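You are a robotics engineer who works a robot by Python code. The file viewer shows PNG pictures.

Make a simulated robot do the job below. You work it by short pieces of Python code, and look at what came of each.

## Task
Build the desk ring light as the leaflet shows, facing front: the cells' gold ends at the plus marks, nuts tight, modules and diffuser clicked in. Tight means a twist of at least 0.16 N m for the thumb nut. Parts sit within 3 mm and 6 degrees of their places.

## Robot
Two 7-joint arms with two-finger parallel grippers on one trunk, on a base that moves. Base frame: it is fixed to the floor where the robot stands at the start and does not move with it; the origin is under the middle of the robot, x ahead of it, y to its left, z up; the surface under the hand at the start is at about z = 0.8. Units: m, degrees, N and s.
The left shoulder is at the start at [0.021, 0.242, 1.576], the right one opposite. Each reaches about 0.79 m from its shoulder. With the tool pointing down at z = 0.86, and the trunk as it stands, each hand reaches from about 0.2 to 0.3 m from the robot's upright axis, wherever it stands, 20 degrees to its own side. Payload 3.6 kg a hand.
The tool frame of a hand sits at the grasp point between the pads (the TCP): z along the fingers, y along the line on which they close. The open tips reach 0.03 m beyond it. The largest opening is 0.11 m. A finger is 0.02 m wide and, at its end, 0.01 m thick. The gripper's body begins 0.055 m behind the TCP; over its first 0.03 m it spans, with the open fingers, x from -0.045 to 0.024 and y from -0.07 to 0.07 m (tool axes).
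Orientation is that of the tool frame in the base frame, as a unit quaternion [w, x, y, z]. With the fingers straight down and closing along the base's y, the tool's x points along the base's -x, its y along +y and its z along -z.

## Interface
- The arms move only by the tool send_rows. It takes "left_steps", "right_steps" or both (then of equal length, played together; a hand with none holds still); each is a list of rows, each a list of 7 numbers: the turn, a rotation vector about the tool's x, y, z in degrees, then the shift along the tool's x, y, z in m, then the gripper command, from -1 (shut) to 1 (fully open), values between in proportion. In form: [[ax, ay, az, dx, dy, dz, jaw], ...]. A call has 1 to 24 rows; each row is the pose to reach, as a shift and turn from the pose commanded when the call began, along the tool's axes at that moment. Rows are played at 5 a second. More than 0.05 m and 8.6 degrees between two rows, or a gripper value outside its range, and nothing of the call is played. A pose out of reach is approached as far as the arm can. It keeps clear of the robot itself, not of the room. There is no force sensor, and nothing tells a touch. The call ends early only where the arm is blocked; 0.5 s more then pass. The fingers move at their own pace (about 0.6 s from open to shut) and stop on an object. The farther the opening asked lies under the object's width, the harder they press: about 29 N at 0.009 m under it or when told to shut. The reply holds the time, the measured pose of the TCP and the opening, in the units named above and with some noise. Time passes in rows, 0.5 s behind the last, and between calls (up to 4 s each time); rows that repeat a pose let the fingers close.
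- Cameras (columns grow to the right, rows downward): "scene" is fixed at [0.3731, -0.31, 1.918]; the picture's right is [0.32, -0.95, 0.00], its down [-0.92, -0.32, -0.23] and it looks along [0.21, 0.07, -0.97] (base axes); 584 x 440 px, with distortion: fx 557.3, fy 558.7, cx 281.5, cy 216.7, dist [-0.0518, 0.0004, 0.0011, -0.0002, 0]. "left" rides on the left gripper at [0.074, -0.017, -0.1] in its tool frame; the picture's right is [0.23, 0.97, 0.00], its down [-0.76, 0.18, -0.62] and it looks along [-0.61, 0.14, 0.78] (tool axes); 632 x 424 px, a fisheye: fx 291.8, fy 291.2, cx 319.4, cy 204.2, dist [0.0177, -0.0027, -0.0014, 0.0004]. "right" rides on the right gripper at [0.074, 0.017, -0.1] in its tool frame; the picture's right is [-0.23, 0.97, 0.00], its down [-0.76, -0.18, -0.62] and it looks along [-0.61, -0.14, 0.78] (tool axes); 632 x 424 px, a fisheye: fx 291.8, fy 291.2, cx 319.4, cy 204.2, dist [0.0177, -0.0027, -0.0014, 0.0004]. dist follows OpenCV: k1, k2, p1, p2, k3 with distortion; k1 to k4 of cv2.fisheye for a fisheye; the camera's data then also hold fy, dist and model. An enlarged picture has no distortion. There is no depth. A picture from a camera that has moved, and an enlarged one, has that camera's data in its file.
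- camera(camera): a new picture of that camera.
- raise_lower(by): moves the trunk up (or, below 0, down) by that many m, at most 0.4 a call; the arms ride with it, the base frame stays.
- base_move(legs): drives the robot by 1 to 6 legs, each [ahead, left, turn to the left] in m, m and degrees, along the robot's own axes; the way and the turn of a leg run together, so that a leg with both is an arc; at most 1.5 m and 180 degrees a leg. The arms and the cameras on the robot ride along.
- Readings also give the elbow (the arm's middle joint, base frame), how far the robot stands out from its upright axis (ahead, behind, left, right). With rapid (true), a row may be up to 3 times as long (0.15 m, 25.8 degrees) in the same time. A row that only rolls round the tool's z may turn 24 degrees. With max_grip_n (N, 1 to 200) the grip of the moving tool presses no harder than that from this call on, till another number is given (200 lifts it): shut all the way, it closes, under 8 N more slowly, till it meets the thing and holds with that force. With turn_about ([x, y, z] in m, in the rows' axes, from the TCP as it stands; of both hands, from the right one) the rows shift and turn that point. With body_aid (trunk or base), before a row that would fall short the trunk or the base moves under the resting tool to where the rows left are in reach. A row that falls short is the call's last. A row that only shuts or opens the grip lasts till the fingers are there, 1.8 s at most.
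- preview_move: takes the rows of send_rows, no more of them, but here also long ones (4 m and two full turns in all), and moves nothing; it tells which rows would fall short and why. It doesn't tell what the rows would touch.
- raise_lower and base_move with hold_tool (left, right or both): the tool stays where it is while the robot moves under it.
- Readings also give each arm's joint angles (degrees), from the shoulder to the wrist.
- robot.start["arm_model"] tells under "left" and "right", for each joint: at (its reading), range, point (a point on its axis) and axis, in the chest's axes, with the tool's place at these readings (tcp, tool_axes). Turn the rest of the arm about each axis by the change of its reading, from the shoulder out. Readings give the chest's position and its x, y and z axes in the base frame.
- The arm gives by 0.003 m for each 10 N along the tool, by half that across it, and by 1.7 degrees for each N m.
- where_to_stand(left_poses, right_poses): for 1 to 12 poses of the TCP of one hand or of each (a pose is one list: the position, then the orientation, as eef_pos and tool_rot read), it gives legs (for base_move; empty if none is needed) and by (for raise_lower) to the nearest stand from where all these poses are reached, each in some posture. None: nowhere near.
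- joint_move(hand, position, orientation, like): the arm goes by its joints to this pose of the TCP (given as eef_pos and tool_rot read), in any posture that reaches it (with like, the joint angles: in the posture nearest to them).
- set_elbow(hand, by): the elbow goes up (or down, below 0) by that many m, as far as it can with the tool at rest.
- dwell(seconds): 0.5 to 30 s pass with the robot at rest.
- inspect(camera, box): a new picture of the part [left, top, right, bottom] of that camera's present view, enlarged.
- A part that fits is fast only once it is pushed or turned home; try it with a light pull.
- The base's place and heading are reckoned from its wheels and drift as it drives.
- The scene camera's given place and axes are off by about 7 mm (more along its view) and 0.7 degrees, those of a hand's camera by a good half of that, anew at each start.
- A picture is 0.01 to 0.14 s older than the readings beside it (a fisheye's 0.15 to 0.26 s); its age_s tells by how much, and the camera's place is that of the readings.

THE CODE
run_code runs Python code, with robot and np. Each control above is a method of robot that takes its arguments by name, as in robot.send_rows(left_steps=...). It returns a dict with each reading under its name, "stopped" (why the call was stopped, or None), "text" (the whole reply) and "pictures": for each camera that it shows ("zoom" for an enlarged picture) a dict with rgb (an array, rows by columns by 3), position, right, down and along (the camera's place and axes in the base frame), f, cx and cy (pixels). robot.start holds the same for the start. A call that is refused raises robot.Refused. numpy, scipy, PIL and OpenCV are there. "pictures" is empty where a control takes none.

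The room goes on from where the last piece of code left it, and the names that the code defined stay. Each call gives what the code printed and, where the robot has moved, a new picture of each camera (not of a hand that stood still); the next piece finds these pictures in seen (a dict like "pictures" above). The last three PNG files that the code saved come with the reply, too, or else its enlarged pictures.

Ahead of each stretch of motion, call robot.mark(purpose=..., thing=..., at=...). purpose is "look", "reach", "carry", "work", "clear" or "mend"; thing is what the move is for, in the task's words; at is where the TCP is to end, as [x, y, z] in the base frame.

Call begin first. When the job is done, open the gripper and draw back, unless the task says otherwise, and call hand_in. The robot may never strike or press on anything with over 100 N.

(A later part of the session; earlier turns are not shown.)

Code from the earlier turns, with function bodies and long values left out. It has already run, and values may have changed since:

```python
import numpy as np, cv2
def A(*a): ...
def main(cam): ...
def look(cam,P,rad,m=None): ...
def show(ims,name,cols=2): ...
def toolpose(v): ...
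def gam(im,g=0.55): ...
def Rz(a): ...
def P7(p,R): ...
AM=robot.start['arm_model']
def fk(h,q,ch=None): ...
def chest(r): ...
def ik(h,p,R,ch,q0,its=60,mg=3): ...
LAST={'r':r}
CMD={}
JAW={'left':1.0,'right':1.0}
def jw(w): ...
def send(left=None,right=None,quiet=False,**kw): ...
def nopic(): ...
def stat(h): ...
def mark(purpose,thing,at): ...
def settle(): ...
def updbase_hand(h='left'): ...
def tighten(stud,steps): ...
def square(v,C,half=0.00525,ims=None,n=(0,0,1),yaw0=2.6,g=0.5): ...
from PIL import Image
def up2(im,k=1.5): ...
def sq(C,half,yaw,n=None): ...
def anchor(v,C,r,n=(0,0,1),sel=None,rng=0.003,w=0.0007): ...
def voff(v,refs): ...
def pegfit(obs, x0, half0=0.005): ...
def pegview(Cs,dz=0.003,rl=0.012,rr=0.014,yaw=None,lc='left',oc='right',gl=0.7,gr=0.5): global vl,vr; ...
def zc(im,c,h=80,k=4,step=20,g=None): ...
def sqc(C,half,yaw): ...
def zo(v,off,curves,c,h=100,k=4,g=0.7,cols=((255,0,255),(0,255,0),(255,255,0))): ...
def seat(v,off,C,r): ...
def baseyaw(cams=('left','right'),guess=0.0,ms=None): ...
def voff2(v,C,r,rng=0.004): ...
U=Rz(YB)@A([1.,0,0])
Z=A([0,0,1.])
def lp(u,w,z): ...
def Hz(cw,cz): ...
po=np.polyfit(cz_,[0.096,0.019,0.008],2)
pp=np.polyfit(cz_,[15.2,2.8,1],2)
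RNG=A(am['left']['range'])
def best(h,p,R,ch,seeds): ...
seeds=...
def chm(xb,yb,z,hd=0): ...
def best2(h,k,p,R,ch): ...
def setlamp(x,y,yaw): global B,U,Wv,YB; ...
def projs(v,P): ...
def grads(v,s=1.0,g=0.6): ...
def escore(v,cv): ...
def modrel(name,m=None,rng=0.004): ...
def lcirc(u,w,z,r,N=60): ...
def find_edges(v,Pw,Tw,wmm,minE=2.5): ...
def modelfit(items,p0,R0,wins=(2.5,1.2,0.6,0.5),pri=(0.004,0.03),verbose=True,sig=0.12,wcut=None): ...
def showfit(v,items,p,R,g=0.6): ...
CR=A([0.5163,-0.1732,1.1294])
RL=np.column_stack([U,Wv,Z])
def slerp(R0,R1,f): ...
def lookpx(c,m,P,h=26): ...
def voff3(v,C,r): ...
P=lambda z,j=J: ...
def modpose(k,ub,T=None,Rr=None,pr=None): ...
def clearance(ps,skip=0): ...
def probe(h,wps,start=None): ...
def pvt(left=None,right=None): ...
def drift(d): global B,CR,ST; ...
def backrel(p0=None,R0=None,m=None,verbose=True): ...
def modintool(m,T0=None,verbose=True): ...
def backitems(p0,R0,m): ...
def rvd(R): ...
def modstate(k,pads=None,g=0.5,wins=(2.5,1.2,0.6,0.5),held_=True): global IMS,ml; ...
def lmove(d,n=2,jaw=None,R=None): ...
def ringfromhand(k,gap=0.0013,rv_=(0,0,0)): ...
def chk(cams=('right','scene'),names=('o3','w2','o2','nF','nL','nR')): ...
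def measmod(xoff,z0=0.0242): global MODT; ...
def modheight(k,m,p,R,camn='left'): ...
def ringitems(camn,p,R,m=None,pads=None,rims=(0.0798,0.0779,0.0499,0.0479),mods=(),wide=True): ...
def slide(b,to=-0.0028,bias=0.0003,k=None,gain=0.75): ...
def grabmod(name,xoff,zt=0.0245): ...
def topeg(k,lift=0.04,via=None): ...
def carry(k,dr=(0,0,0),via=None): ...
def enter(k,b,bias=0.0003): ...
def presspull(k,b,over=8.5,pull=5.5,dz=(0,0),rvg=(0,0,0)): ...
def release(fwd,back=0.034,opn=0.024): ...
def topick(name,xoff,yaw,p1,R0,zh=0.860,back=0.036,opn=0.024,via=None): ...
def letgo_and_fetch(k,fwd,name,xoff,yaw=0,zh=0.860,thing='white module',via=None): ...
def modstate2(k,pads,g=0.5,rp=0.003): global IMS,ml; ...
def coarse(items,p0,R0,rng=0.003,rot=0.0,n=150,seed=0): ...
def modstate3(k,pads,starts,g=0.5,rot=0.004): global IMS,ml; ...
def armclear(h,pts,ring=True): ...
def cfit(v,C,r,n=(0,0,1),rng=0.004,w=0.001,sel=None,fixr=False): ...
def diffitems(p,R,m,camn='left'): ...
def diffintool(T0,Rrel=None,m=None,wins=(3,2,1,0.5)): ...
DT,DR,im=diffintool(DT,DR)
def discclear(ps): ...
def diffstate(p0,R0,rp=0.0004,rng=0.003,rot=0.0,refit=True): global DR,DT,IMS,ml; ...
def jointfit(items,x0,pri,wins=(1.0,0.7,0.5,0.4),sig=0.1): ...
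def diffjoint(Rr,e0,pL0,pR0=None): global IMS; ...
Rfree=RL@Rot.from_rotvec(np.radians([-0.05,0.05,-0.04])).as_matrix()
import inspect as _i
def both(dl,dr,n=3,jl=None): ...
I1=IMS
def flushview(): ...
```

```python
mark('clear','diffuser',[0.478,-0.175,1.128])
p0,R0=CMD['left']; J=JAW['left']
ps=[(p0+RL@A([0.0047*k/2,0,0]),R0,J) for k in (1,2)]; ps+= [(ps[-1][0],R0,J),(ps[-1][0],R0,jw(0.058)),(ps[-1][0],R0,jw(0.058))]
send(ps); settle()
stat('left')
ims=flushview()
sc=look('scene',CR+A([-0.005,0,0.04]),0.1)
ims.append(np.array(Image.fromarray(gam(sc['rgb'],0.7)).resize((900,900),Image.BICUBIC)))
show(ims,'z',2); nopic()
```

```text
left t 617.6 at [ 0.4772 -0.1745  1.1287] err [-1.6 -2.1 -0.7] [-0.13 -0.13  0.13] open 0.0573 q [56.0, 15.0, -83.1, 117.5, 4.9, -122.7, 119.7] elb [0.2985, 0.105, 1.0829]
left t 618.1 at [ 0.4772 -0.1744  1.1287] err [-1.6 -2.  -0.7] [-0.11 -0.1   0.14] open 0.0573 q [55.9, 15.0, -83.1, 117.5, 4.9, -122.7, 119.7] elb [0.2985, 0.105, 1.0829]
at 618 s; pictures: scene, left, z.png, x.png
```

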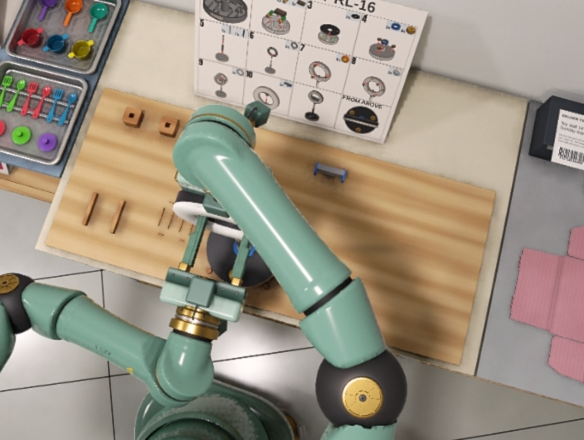

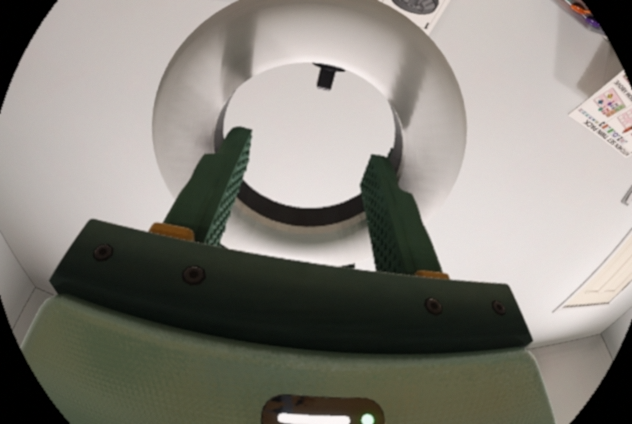

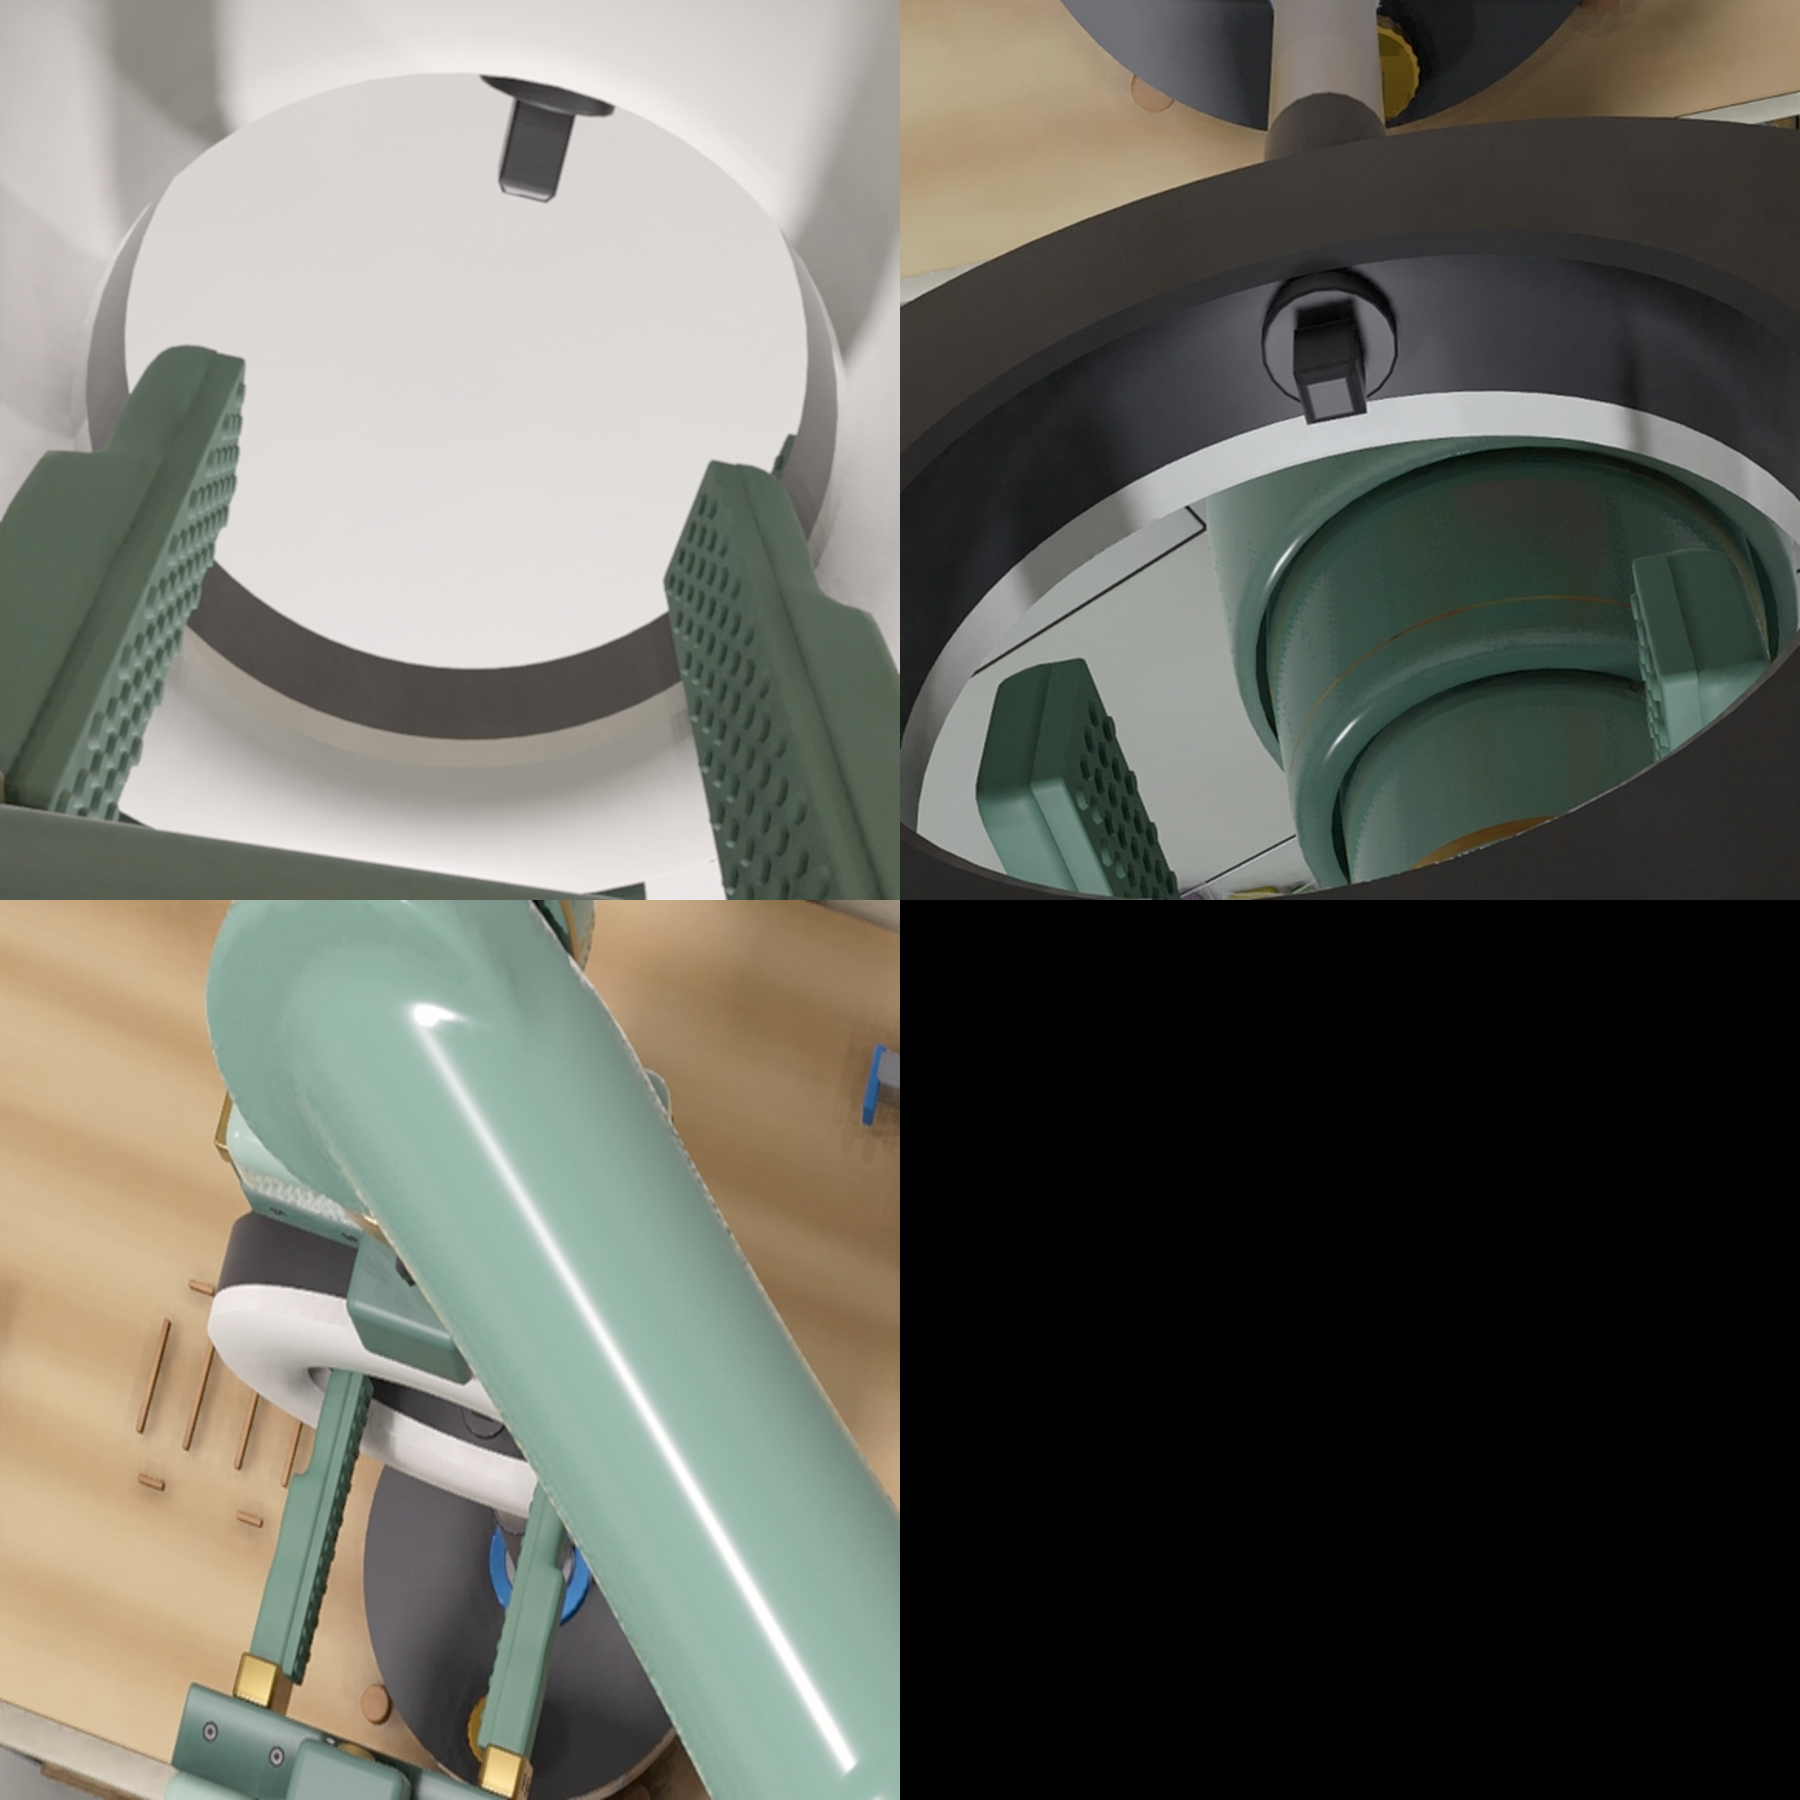

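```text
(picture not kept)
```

```python
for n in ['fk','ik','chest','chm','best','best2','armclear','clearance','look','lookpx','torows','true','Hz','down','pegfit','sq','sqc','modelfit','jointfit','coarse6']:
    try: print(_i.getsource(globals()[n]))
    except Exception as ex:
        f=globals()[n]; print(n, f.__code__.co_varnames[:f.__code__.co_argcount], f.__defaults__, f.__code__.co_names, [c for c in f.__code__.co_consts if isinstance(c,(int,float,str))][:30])
r=LAST['r']; print({k:v for k,v in r.items() if k not in('pictures','text')})
ms=main('scene')
a=look('scene',A([0.7236,-0.284,0.835]),0.05,ms)
z=robot.inspect(camera='scene',box=[235,62,300,127])['pictures']['zoom']
show([np.array(Image.fromarray(x['rgb']).resize((900,900),Image.BICUBIC)) for x in (a,z)],'z',2); nopic()
```

```text
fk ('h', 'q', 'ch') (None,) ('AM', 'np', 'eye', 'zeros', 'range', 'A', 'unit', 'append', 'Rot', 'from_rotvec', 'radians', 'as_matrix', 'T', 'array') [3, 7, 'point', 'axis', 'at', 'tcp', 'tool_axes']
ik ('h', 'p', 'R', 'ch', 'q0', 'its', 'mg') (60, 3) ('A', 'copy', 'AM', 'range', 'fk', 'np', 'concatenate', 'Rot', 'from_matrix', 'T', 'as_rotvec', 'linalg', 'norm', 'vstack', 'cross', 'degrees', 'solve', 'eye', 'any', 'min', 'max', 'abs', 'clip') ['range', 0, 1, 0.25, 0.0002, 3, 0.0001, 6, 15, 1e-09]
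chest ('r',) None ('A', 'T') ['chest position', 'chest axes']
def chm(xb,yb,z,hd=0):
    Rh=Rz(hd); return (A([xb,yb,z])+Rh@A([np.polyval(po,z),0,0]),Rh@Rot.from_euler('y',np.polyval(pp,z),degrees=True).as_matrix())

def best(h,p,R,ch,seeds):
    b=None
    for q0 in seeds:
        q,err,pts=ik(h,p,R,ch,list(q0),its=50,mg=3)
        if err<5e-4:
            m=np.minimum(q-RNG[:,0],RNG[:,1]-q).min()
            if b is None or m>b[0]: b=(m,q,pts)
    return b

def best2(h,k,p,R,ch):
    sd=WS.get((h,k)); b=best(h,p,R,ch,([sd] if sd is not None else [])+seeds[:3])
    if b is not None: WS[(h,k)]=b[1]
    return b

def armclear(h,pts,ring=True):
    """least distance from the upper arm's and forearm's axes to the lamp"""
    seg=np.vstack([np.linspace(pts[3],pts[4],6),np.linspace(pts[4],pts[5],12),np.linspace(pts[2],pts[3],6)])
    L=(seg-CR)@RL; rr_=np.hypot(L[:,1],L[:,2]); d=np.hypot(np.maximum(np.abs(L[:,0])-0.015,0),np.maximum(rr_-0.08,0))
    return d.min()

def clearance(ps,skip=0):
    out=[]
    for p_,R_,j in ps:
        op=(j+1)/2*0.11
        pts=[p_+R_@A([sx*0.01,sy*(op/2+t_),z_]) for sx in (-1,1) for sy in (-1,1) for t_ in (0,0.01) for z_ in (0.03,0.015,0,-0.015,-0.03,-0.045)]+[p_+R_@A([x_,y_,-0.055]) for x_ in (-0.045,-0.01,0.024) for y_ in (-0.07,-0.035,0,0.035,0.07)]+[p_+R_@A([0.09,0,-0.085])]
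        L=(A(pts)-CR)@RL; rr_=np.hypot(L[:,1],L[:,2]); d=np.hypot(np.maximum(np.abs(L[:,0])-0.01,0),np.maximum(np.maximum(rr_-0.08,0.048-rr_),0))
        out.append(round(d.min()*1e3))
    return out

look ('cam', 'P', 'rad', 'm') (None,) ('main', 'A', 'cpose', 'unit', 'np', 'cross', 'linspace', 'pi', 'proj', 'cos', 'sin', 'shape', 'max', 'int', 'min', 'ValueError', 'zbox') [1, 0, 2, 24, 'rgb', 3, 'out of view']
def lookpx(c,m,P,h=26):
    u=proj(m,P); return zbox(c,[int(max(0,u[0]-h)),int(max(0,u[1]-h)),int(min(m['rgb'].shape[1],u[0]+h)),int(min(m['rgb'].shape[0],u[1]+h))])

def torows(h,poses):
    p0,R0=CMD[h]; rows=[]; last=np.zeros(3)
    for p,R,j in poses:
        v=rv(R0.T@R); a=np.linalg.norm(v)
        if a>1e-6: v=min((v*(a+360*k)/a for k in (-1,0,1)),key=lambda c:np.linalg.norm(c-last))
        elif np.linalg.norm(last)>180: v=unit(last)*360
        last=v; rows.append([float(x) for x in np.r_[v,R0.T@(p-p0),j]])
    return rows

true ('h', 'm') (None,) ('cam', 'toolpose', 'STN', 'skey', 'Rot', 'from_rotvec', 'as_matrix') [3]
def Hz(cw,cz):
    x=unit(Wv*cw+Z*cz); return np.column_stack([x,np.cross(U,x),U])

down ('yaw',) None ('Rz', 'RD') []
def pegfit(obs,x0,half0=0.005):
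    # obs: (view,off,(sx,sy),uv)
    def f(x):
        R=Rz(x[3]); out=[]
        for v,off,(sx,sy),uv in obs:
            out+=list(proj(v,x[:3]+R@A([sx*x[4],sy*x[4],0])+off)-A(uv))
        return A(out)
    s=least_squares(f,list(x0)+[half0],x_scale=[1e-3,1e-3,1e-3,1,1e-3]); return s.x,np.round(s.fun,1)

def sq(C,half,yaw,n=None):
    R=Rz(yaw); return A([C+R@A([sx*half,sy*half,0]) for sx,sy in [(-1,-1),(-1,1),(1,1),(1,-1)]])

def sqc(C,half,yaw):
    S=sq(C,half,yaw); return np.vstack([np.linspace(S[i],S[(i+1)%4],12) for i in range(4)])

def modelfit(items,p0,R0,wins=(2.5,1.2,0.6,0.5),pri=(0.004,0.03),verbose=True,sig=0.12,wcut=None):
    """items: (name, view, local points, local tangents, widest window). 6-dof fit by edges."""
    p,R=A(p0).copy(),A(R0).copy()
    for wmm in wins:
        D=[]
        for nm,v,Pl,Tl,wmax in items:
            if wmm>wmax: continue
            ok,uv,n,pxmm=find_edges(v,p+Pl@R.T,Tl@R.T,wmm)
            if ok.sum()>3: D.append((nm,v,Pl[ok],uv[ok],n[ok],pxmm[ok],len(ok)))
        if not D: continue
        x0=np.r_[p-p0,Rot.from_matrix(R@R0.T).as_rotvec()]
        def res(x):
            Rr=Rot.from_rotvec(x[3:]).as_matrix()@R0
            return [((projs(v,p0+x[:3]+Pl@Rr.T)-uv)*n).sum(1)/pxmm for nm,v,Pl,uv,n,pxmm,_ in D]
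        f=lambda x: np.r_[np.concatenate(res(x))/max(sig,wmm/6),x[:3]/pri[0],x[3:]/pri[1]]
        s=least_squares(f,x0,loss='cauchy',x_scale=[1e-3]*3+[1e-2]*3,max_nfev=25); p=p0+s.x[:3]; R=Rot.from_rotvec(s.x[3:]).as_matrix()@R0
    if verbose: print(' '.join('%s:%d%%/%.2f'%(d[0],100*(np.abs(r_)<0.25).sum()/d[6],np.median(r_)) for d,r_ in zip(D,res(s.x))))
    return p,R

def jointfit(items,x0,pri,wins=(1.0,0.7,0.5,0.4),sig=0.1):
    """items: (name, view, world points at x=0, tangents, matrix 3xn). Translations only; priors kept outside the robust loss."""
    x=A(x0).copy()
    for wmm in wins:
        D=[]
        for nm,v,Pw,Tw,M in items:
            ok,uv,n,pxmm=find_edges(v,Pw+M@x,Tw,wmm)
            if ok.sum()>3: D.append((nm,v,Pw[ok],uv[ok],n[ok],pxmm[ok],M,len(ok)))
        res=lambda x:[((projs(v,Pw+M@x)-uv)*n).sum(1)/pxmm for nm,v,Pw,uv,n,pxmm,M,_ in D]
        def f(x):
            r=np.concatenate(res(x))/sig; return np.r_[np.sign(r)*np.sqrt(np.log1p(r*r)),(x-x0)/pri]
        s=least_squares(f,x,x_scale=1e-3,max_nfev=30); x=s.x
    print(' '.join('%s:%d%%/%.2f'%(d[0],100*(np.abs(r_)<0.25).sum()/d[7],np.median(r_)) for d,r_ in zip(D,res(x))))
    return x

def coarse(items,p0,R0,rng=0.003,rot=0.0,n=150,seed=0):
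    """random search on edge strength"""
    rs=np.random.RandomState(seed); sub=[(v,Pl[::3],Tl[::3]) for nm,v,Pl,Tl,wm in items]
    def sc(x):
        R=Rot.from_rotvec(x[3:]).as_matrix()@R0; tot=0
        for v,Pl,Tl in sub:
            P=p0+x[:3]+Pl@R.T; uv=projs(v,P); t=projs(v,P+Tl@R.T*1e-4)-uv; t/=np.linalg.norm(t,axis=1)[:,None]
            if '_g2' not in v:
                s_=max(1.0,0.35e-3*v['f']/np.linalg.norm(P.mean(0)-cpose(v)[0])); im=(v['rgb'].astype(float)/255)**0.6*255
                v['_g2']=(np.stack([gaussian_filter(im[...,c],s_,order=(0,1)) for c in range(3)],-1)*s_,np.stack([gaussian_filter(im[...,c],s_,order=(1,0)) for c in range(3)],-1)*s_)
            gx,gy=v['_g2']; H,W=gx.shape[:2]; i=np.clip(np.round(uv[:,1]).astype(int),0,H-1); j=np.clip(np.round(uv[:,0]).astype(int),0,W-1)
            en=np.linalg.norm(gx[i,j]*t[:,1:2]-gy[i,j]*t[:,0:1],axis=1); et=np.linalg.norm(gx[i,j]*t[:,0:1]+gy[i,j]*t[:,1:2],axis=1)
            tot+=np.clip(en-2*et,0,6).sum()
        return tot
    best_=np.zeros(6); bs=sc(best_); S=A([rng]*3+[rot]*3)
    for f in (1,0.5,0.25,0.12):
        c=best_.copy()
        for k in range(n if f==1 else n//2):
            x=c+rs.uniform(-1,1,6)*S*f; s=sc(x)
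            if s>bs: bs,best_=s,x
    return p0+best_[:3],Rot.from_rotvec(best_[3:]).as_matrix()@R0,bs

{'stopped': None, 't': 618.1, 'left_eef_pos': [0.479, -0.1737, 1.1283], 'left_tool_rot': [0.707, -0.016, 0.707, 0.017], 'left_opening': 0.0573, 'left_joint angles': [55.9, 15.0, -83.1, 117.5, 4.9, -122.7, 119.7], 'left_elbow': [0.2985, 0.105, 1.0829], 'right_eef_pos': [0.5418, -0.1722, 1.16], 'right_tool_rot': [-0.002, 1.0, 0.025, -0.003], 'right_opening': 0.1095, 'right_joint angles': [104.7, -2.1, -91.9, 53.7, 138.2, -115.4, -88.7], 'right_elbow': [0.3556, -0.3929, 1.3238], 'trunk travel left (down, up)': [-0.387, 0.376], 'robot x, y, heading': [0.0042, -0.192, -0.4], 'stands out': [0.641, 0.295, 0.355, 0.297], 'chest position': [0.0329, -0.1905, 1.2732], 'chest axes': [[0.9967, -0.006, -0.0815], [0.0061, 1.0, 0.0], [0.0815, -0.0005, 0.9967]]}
at 618 s; pictures: z.png, x.png
```

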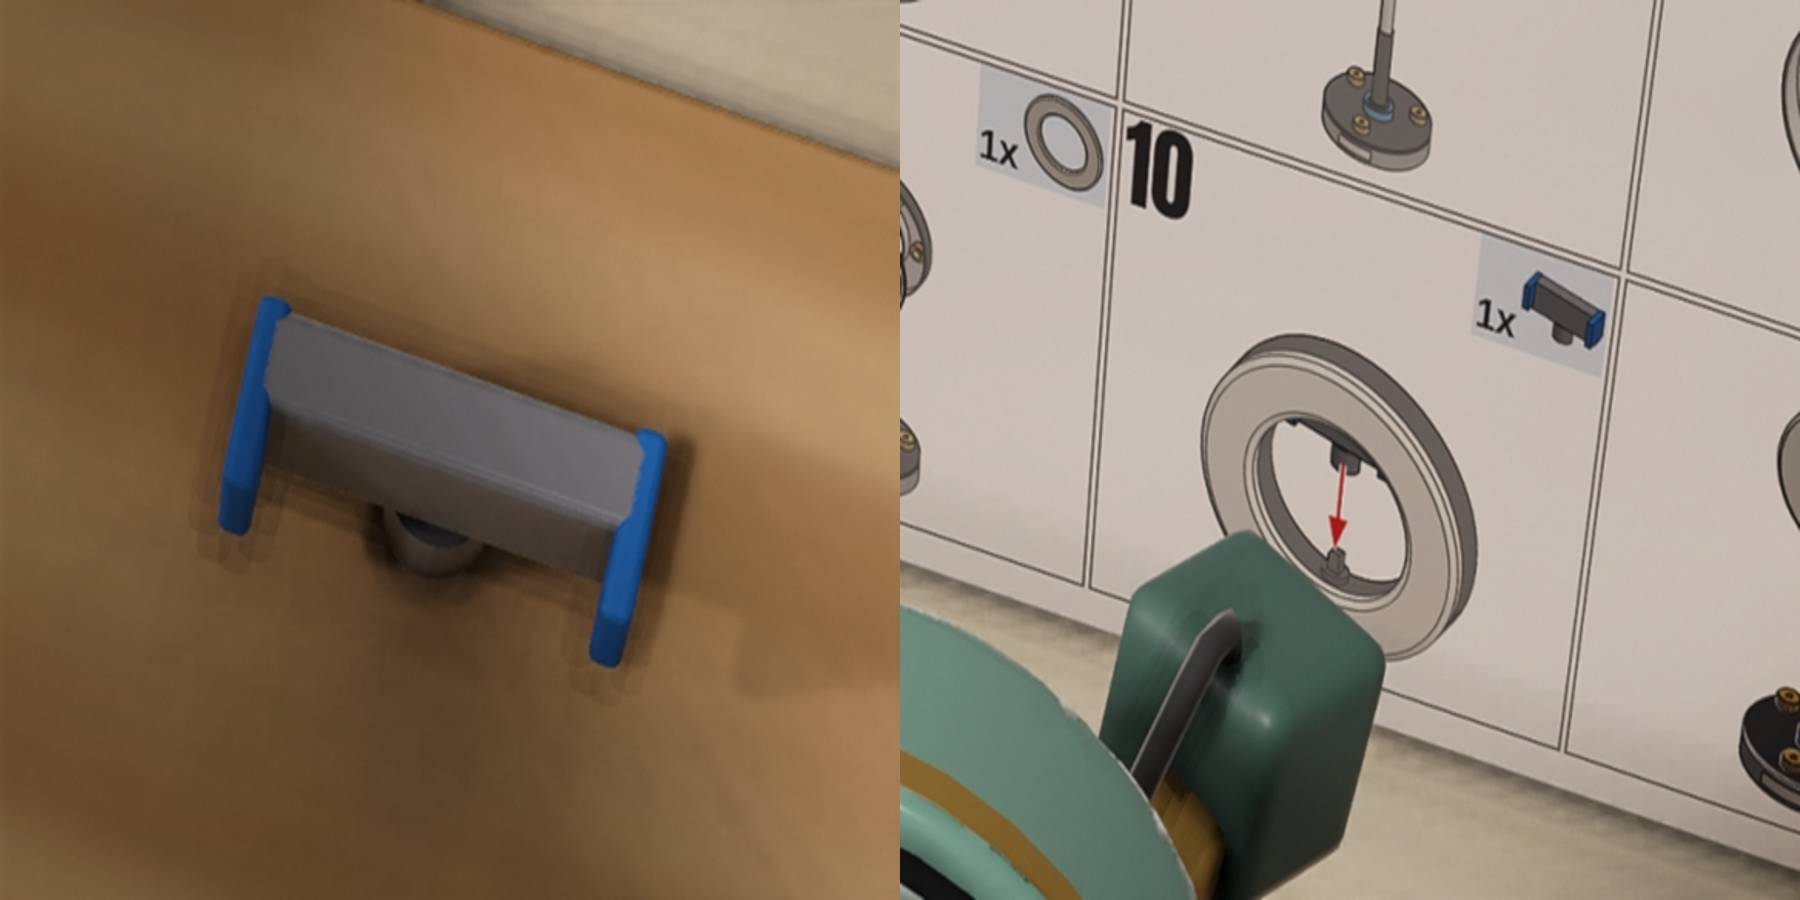

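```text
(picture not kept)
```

```python
z1=robot.inspect(camera='scene',box=[296,85,336,125])['pictures']['zoom']
z2=robot.inspect(camera='scene',box=[240,75,275,110])['pictures']['zoom']
show([np.array(Image.fromarray(x['rgb']).resize((900,900),Image.BICUBIC)) for x in (z1,z2)],'z',2); nopic()
ch0=chest(LAST['r']); qR=LAST['r']['right_joint angles']; qL=LAST['r']['left_joint angles']
o=fk('right',qR,ch0); print([type(x) for x in o]); 
for x in o: print(np.round(x,3))
print(RNG); print(seeds[:5]); print(AM['right'][0] if isinstance(AM['right'],list) else AM['right'].keys())
print([ (z_,np.round(np.polyval(po,z_),3),np.round(np.polyval(pp,z_),1)) for z_ in (1.05,1.1,1.15,1.2,1.274,1.35)])
```

```text
[<class 'numpy.ndarray'>, <class 'numpy.ndarray'>, <class 'numpy.ndarray'>, <class 'numpy.ndarray'>]
[ 0.542 -0.172  1.161]
[[ 0.999  0.047 -0.006]
 [ 0.047 -0.999  0.004]
 [-0.005 -0.004 -1.   ]]
[[ 0.051 -0.364  1.272]
 [ 0.051 -0.432  1.272]
 [ 0.143 -0.429  1.288]
 [ 0.357 -0.393  1.325]
 [ 0.433 -0.334  1.337]
 [ 0.543 -0.173  1.351]
 [ 0.543 -0.172  1.296]]
[[-0.006 -1.     0.   ]
 [ 0.174 -0.001 -0.985]
 [ 0.984  0.031  0.174]
 [-0.175  0.034  0.984]
 [ 0.563  0.823  0.072]
 [ 0.861  0.063 -0.505]
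 [-0.006  0.004 -1.   ]]
[[ -66.  170.]
 [ -23.  147.]
 [-147.  147.]
 [   2.  144.]
 [-164.  164.]
 [-164.  164.]
 [-172.  172.]]
[[100, 30, -80, 100, 120, -90, 60], [60, 40, -50, 100, 60, -60, 0], [30, 30, -30, 110, 30, -40, 90], [30, 30, -30, 110, -60, 60, -90], [120, 50, -100, 80, 130, -110, -60]]
dict_keys(['at', 'range', 'point', 'axis', 'slides', 'tcp', 'tool_axes'])
[(1.05, np.float64(0.109), np.float64(17.2)), (1.1, np.float64(0.087), np.float64(13.7)), (1.15, np.float64(0.067), np.float64(10.6)), (1.2, np.float64(0.051), np.float64(7.9)), (1.274, np.float64(0.031), np.float64(4.7)), (1.35, np.float64(0.017), np.float64(2.4))]
at 618 s; pictures: z.png, x.png
```

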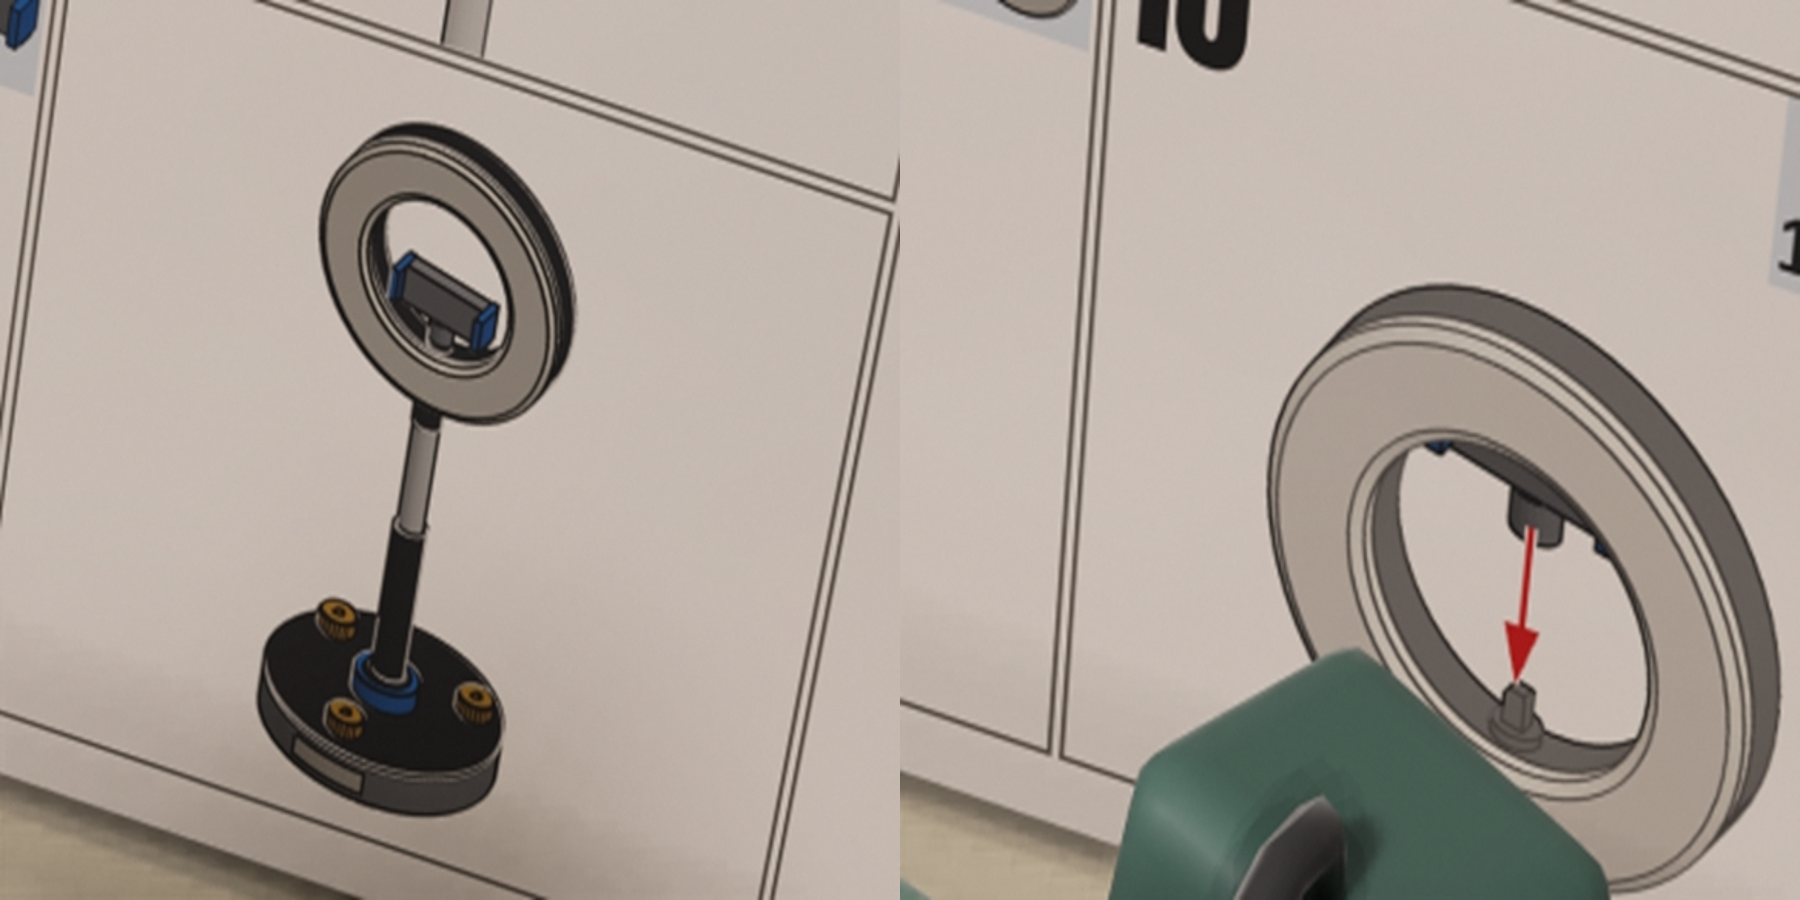

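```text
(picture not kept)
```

```python
def SL(s,yaw=2.6):
    s=np.radians(s); u=Rz(yaw)@A([1,0,0.]); z=np.cos(s)*u-np.sin(s)*Z; x=np.sin(s)*u+np.cos(s)*Z
    return np.column_stack([x,np.cross(z,x),z])
CL=A([0.7236,-0.284,0.814])
def keyposes(s):
    R=SL(s); tip=lambda F:F+U*(-0.006)+Z*0.0315
    pk=tip(CL)-0.03*R[:,2]; seat=tip(CR+Z*(-0.0445))-0.03*R[:,2]
    return R,dict(prepick=pk-0.04*R[:,2],pick=pk,lift=pk+A([-0.03,-0.01,0.05]),pre=seat+Z*0.0125-U*0.026,seat=seat)
for s in (30,35,40,45,50):
    R,K=keyposes(s)
    w=robot.where_to_stand(right_poses=[P7(p,R) for p in K.values()])
    print(s,{k:np.round(v,3).tolist() for k,v in K.items()}); print('   ',w.get('text',w)[:400])
```

```text
30 {'prepick': [0.657, -0.287, 0.88], 'pick': [0.692, -0.285, 0.86], 'lift': [0.662, -0.295, 0.91], 'pre': [0.46, -0.176, 1.144], 'seat': [0.486, -0.175, 1.131]}
    legs: []
by: -0.2
35 {'prepick': [0.66, -0.287, 0.886], 'pick': [0.693, -0.285, 0.863], 'lift': [0.663, -0.295, 0.913], 'pre': [0.461, -0.176, 1.146], 'seat': [0.487, -0.175, 1.134]}
    legs: []
by: -0.2
40 {'prepick': [0.664, -0.287, 0.89], 'pick': [0.695, -0.285, 0.865], 'lift': [0.665, -0.295, 0.915], 'pre': [0.463, -0.176, 1.148], 'seat': [0.489, -0.175, 1.136]}
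    legs: []
by: -0.2
45 {'prepick': [0.668, -0.287, 0.895], 'pick': [0.696, -0.285, 0.867], 'lift': [0.666, -0.295, 0.917], 'pre': [0.465, -0.176, 1.15], 'seat': [0.491, -0.174, 1.138]}
    legs: []
by: -0.2
50 {'prepick': [0.673, -0.286, 0.899], 'pick': [0.698, -0.285, 0.868], 'lift': [0.668, -0.295, 0.918], 'pre': [0.467, -0.176, 1.152], 'seat': [0.493, -0.174, 1.139]}
    legs: []
by: -0.2
at 618 s; pictures: scene
```

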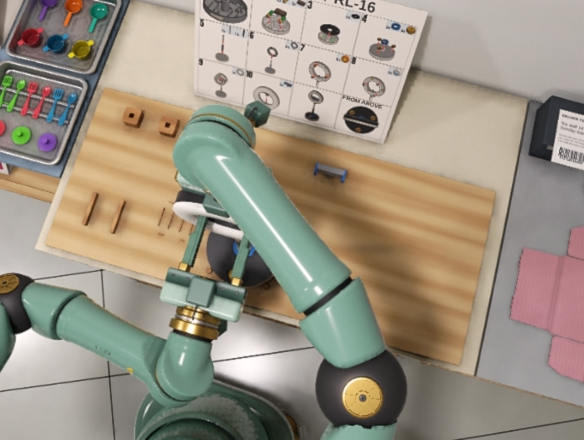

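```python
xb,yb=0.0042,-0.192
def segclear(P0,P1,n=10):
    seg=np.linspace(P0,P1,n); L=(seg-CR)@RL; rr_=np.hypot(L[:,1],L[:,2])
    d1=np.hypot(np.maximum(np.abs(L[:,0]+0.003)-0.013,0),np.maximum(rr_-0.08,0))
    d2=np.hypot(np.hypot(L[:,0],L[:,1]),np.maximum(L[:,2]+0.08,0))-0.012
    d3=np.hypot(np.maximum(np.hypot(L[:,0],L[:,1])-0.07,0),np.maximum(seg[:,2]-0.86,0))
    return np.minimum(np.minimum(d1,d2),d3).min()
rs=np.random.RandomState(1)
for s in (35,45):
    R,K=keyposes(s)
    for zc_ in (1.05,1.08,1.11,1.14):
        ch=chm(xb,yb,zc_,-0.4)
        for k in ('pick','seat'):
            sols=[]
            for sd in seeds[:5]+[qR]:
                q,err,pts=ik('right',K[k],R,ch,list(sd),its=80,mg=3)
                if err<1e-3: sols.append((np.round(q).astype(int).tolist(),np.round(pts[3],2).tolist(),'arm',round(segclear(pts[3],pts[5])*1e3),'hand',round(segclear(pts[5],K[k]-0.06*R[:,2])*1e3)))
            print(s,zc_,k,len(sols))
            for x in sols[:3]: print('     ',x)
```

```text
35 1.05 pick 5
      ([97, 27, -90, 98, 50, -83, -77], [0.41, -0.55, 0.99], 'arm', 109, 'hand', 99)
      ([92, 27, -83, 98, 49, -86, -80], [0.41, -0.55, 0.97], 'arm', 109, 'hand', 99)
      ([125, 18, -128, 98, -160, 63, 91], [0.42, -0.51, 1.12], 'arm', 109, 'hand', 99)
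35 1.05 seat 5
      ([125, 6, -65, 113, 131, -161, -19], [0.42, -0.44, 1.15], 'arm', 146, 'hand', 64)
      ([130, 8, -70, 113, 123, -147, -29], [0.41, -0.45, 1.17], 'arm', 154, 'hand', 64)
      ([143, 11, -82, 113, -149, 123, 55], [0.38, -0.47, 1.23], 'arm', 169, 'hand', 64)
35 1.08 pick 5
      ([94, 26, -94, 93, 46, -77, -76], [0.4, -0.55, 1.02], 'arm', 109, 'hand', 99)
      ([88, 26, -86, 93, 44, -80, -81], [0.4, -0.54, 0.99], 'arm', 109, 'hand', 99)
      ([124, 12, -137, 93, -159, 56, 102], [0.42, -0.48, 1.15], 'arm', 109, 'hand', 99)
35 1.08 seat 5
      ([117, 6, -67, 115, 123, -158, -22], [0.42, -0.44, 1.15], 'arm', 149, 'hand', 64)
      ([124, 8, -73, 115, 116, -144, -30], [0.41, -0.45, 1.18], 'arm', 157, 'hand', 64)
      ([139, 11, -86, 115, -149, 118, 61], [0.37, -0.47, 1.25], 'arm', 171, 'hand', 64)
35 1.11 pick 5
      ([91, 24, -98, 87, 42, -71, -75], [0.39, -0.53, 1.04], 'arm', 109, 'hand', 99)
      ([84, 24, -87, 87, 40, -74, -82], [0.38, -0.54, 1.01], 'arm', 109, 'hand', 99)
      ([119, 8, -141, 87, -161, 52, 108], [0.41, -0.46, 1.17], 'arm', 109, 'hand', 99)
35 1.11 seat 5
      ([111, 7, -70, 116, 114, -153, -27], [0.41, -0.45, 1.16], 'arm', 153, 'hand', 64)
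      ([118, 9, -75, 116, 109, -141, -32], [0.4, -0.46, 1.19], 'arm', 159, 'hand', 64)
      ([135, 11, -90, 116, -151, 114, 65], [0.37, -0.47, 1.27], 'arm', 172, 'hand', 64)
35 1.14 pick 4
      ([88, 21, -101, 81, 39, -65, -75], [0.38, -0.52, 1.06], 'arm', 109, 'hand', 99)
      ([80, 22, -89, 81, 36, -68, -83], [0.37, -0.52, 1.03], 'arm', 109, 'hand', 99)
      ([90, 21, -104, 81, 39, -64, -73], [0.39, -0.52, 1.07], 'arm', 109, 'hand', 99)
35 1.14 seat 5
      ([106, 8, -73, 117, 105, -148, -31], [0.4, -0.45, 1.17], 'arm', 158, 'hand', 64)
      ([112, 10, -78, 117, 102, -137, -34], [0.4, -0.46, 1.2], 'arm', 162, 'hand', 64)
      ([133, 11, -97, 117, -150, 107, 72], [0.36, -0.46, 1.3], 'arm', 173, 'hand', 64)
45 1.05 pick 5
      ([93, 25, -78, 92, 63, -90, -87], [0.42, -0.54, 0.98], 'arm', 100, 'hand', 100)
      ([94, 25, -79, 92, 64, -90, -87], [0.42, -0.54, 0.98], 'arm', 100, 'hand', 100)
      ([106, 25, -97, 92, -157, 79, 54], [0.42, -0.54, 1.04], 'arm', 100, 'hand', 100)
45 1.05 seat 5
      ([125, 5, -62, 106, 139, -160, -23], [0.42, -0.44, 1.16], 'arm', 138, 'hand', 54)
      ([132, 8, -69, 106, 129, -142, -36], [0.41, -0.45, 1.19], 'arm', 148, 'hand', 54)
      ([139, 10, -76, 106, -146, 129, 45], [0.39, -0.46, 1.21], 'arm', 154, 'hand', 54)
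45 1.08 pick 5
      ([91, 24, -83, 88, 60, -83, -89], [0.4, -0.53, 1.0], 'arm', 100, 'hand', 100)
      ([90, 23, -82, 88, 59, -83, -89], [0.4, -0.53, 1.0], 'arm', 100, 'hand', 100)
      ([101, 23, -98, 88, -158, 74, 56], [0.41, -0.53, 1.05], 'arm', 100, 'hand', 100)
45 1.08 seat 5
      ([119, 6, -64, 108, 131, -156, -27], [0.42, -0.44, 1.16], 'arm', 141, 'hand', 54)
      ([126, 9, -72, 108, 123, -138, -38], [0.41, -0.46, 1.2], 'arm', 150, 'hand', 54)
      ([133, 10, -78, 108, -148, 126, 48], [0.39, -0.46, 1.23], 'arm', 156, 'hand', 54)
45 1.11 pick 5
      ([88, 22, -87, 82, 56, -76, -90], [0.39, -0.53, 1.03], 'arm', 100, 'hand', 100)
      ([86, 22, -84, 82, 56, -77, -91], [0.39, -0.52, 1.02], 'arm', 100, 'hand', 100)
      ([97, 21, -101, 82, -158, 69, 58], [0.4, -0.52, 1.07], 'arm', 100, 'hand', 100)
45 1.11 seat 5
      ([112, 6, -66, 110, 122, -151, -31], [0.41, -0.44, 1.17], 'arm', 144, 'hand', 54)
      ([120, 9, -74, 109, 117, -135, -39], [0.4, -0.46, 1.21], 'arm', 152, 'hand', 54)
      ([128, 11, -82, 109, -149, 122, 51], [0.38, -0.47, 1.24], 'arm', 157, 'hand', 54)
45 1.14 pick 5
      ([85, 20, -90, 76, 53, -69, -91], [0.38, -0.51, 1.05], 'arm', 100, 'hand', 100)
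      ([82, 20, -85, 76, 52, -71, -93], [0.38, -0.51, 1.04], 'arm', 100, 'hand', 100)
      ([92, 19, -101, 76, -158, 64, 59], [0.39, -0.51, 1.08], 'arm', 100, 'hand', 100)
45 1.14 seat 5
      ([106, 7, -69, 111, 114, -146, -35], [0.4, -0.45, 1.18], 'arm', 148, 'hand', 54)
      ([115, 10, -77, 111, 110, -132, -41], [0.39, -0.46, 1.22], 'arm', 154, 'hand', 54)
      ([124, 11, -85, 111, -151, 117, 55], [0.38, -0.47, 1.26], 'arm', 158, 'hand', 54)
at 618 s; pictures: none, as the robot has not moved
```

```python
for s in (35,40):
    R,K=keyposes(s)
    for zc_ in (1.17,1.2,1.23,1.274):
        ch=chm(xb,yb,zc_,-0.4)
        for k in ('pick','seat','pre'):
            q,err,pts=ik('right',K[k],R,ch,[88,21,-101,81,39,-65,-75] if k=='pick' else [106,8,-73,117,105,-148,-31],its=120,mg=3)
            print(s,zc_,k,round(err*1e3,1),np.round(q).astype(int).tolist(),np.round(pts[3],2).tolist(),'wrist',np.round(pts[5],3),'arm',round(segclear(pts[3],pts[5])*1e3))
R,K=keyposes(40)
p0,R0=CMD['right']; J=jw(0.07)
wps=[(p0+U*0.02+Z*0.02,R0,1),(A([0.575,-0.27,1.18]),R0,1),(A([0.60,-0.345,1.12]),SL(75),J),(A([0.63,-0.34,0.98]),SL(55),J),(K['prepick'],R,J),(K['pick'],R,J)]
print(pvt(right=wps))
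wps=[(p0+U*0.02+Z*0.02,R0,1),(A([0.575,-0.27,1.18]),R0,1),(A([0.58,-0.36,1.15]),SL(65),J),(A([0.46,-0.36,1.15]),R,J),(K['pre']-U*0.01,R,J),(K['seat'],R,J)]
print(pvt(right=wps))
```

```text
35 1.17 pick 0.0 [84, 18, -103, 74, 35, -60, -75] [0.37, -0.51, 1.08] wrist [ 0.538 -0.292  0.972] arm 109
35 1.17 seat 0.1 [97, 8, -73, 117, 97, -147, -35] [0.39, -0.45, 1.16] wrist [ 0.332 -0.182  1.243] arm 160
35 1.17 pre 0.0 [105, 8, -77, 121, 106, -147, -26] [0.39, -0.45, 1.2] wrist [ 0.306 -0.183  1.255] arm 181
35 1.2 pick 0.0 [80, 15, -104, 66, 31, -54, -75] [0.36, -0.49, 1.09] wrist [ 0.538 -0.292  0.972] arm 109
35 1.2 seat 0.0 [89, 8, -74, 117, 88, -144, -39] [0.38, -0.45, 1.16] wrist [ 0.332 -0.182  1.243] arm 164
35 1.2 pre 0.0 [97, 9, -78, 121, 98, -147, -29] [0.39, -0.46, 1.2] wrist [ 0.306 -0.183  1.255] arm 184
35 1.23 pick 0.0 [75, 11, -106, 56, 27, -47, -75] [0.35, -0.47, 1.11] wrist [ 0.538 -0.292  0.972] arm 109
35 1.23 seat 0.1 [82, 9, -75, 116, 78, -140, -45] [0.37, -0.46, 1.16] wrist [ 0.332 -0.182  1.243] arm 168
35 1.23 pre 0.0 [89, 9, -79, 120, 89, -145, -33] [0.37, -0.46, 1.19] wrist [ 0.306 -0.183  1.255] arm 187
35 1.274 pick 0.0 [69, 2, -108, 37, 23, -35, -76] [0.33, -0.42, 1.13] wrist [ 0.538 -0.292  0.972] arm 109
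35 1.274 seat 0.0 [77, 10, -79, 114, 67, -130, -50] [0.35, -0.46, 1.18] wrist [ 0.332 -0.182  1.243] arm 172
35 1.274 pre 0.0 [80, 10, -80, 119, 76, -139, -40] [0.36, -0.46, 1.2] wrist [ 0.306 -0.183  1.255] arm 194
40 1.17 pick 0.1 [86, 17, -103, 72, 44, -59, -81] [0.38, -0.5, 1.09] wrist [ 0.549 -0.292  0.987] arm 107
40 1.17 seat 0.0 [98, 8, -71, 114, 102, -146, -36] [0.4, -0.45, 1.17] wrist [ 0.344 -0.181  1.258] arm 155
40 1.17 pre 0.1 [105, 8, -74, 118, 110, -146, -29] [0.39, -0.45, 1.2] wrist [ 0.318 -0.182  1.27 ] arm 178
40 1.2 pick 0.0 [82, 14, -105, 64, 41, -53, -82] [0.37, -0.48, 1.1] wrist [ 0.549 -0.292  0.987] arm 107
40 1.2 seat 0.0 [90, 8, -72, 114, 94, -144, -40] [0.38, -0.45, 1.17] wrist [ 0.344 -0.181  1.258] arm 158
40 1.2 pre 0.0 [97, 9, -75, 118, 103, -145, -31] [0.39, -0.46, 1.2] wrist [ 0.318 -0.182  1.27 ] arm 180
40 1.23 pick 0.1 [77, 10, -106, 55, 39, -46, -83] [0.36, -0.46, 1.12] wrist [ 0.549 -0.292  0.987] arm 107
40 1.23 seat 0.0 [83, 8, -72, 114, 85, -140, -45] [0.37, -0.45, 1.16] wrist [ 0.344 -0.181  1.258] arm 161
40 1.23 pre 0.0 [90, 9, -76, 118, 95, -144, -35] [0.38, -0.46, 1.2] wrist [ 0.318 -0.182  1.27 ] arm 183
40 1.274 pick 0.0 [70, 1, -110, 35, 37, -34, -88] [0.33, -0.42, 1.14] wrist [ 0.549 -0.292  0.987] arm 102
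40 1.274 seat 0.0 [76, 10, -75, 112, 73, -132, -52] [0.35, -0.46, 1.18] wrist [ 0.344 -0.181  1.258] arm 165
40 1.274 pre 0.1 [79, 10, -77, 117, 82, -139, -42] [0.36, -0.46, 1.2] wrist [ 0.318 -0.182  1.27 ] arm 188
every row is in reach
every row is in reach
at 618 s; pictures: scene
```

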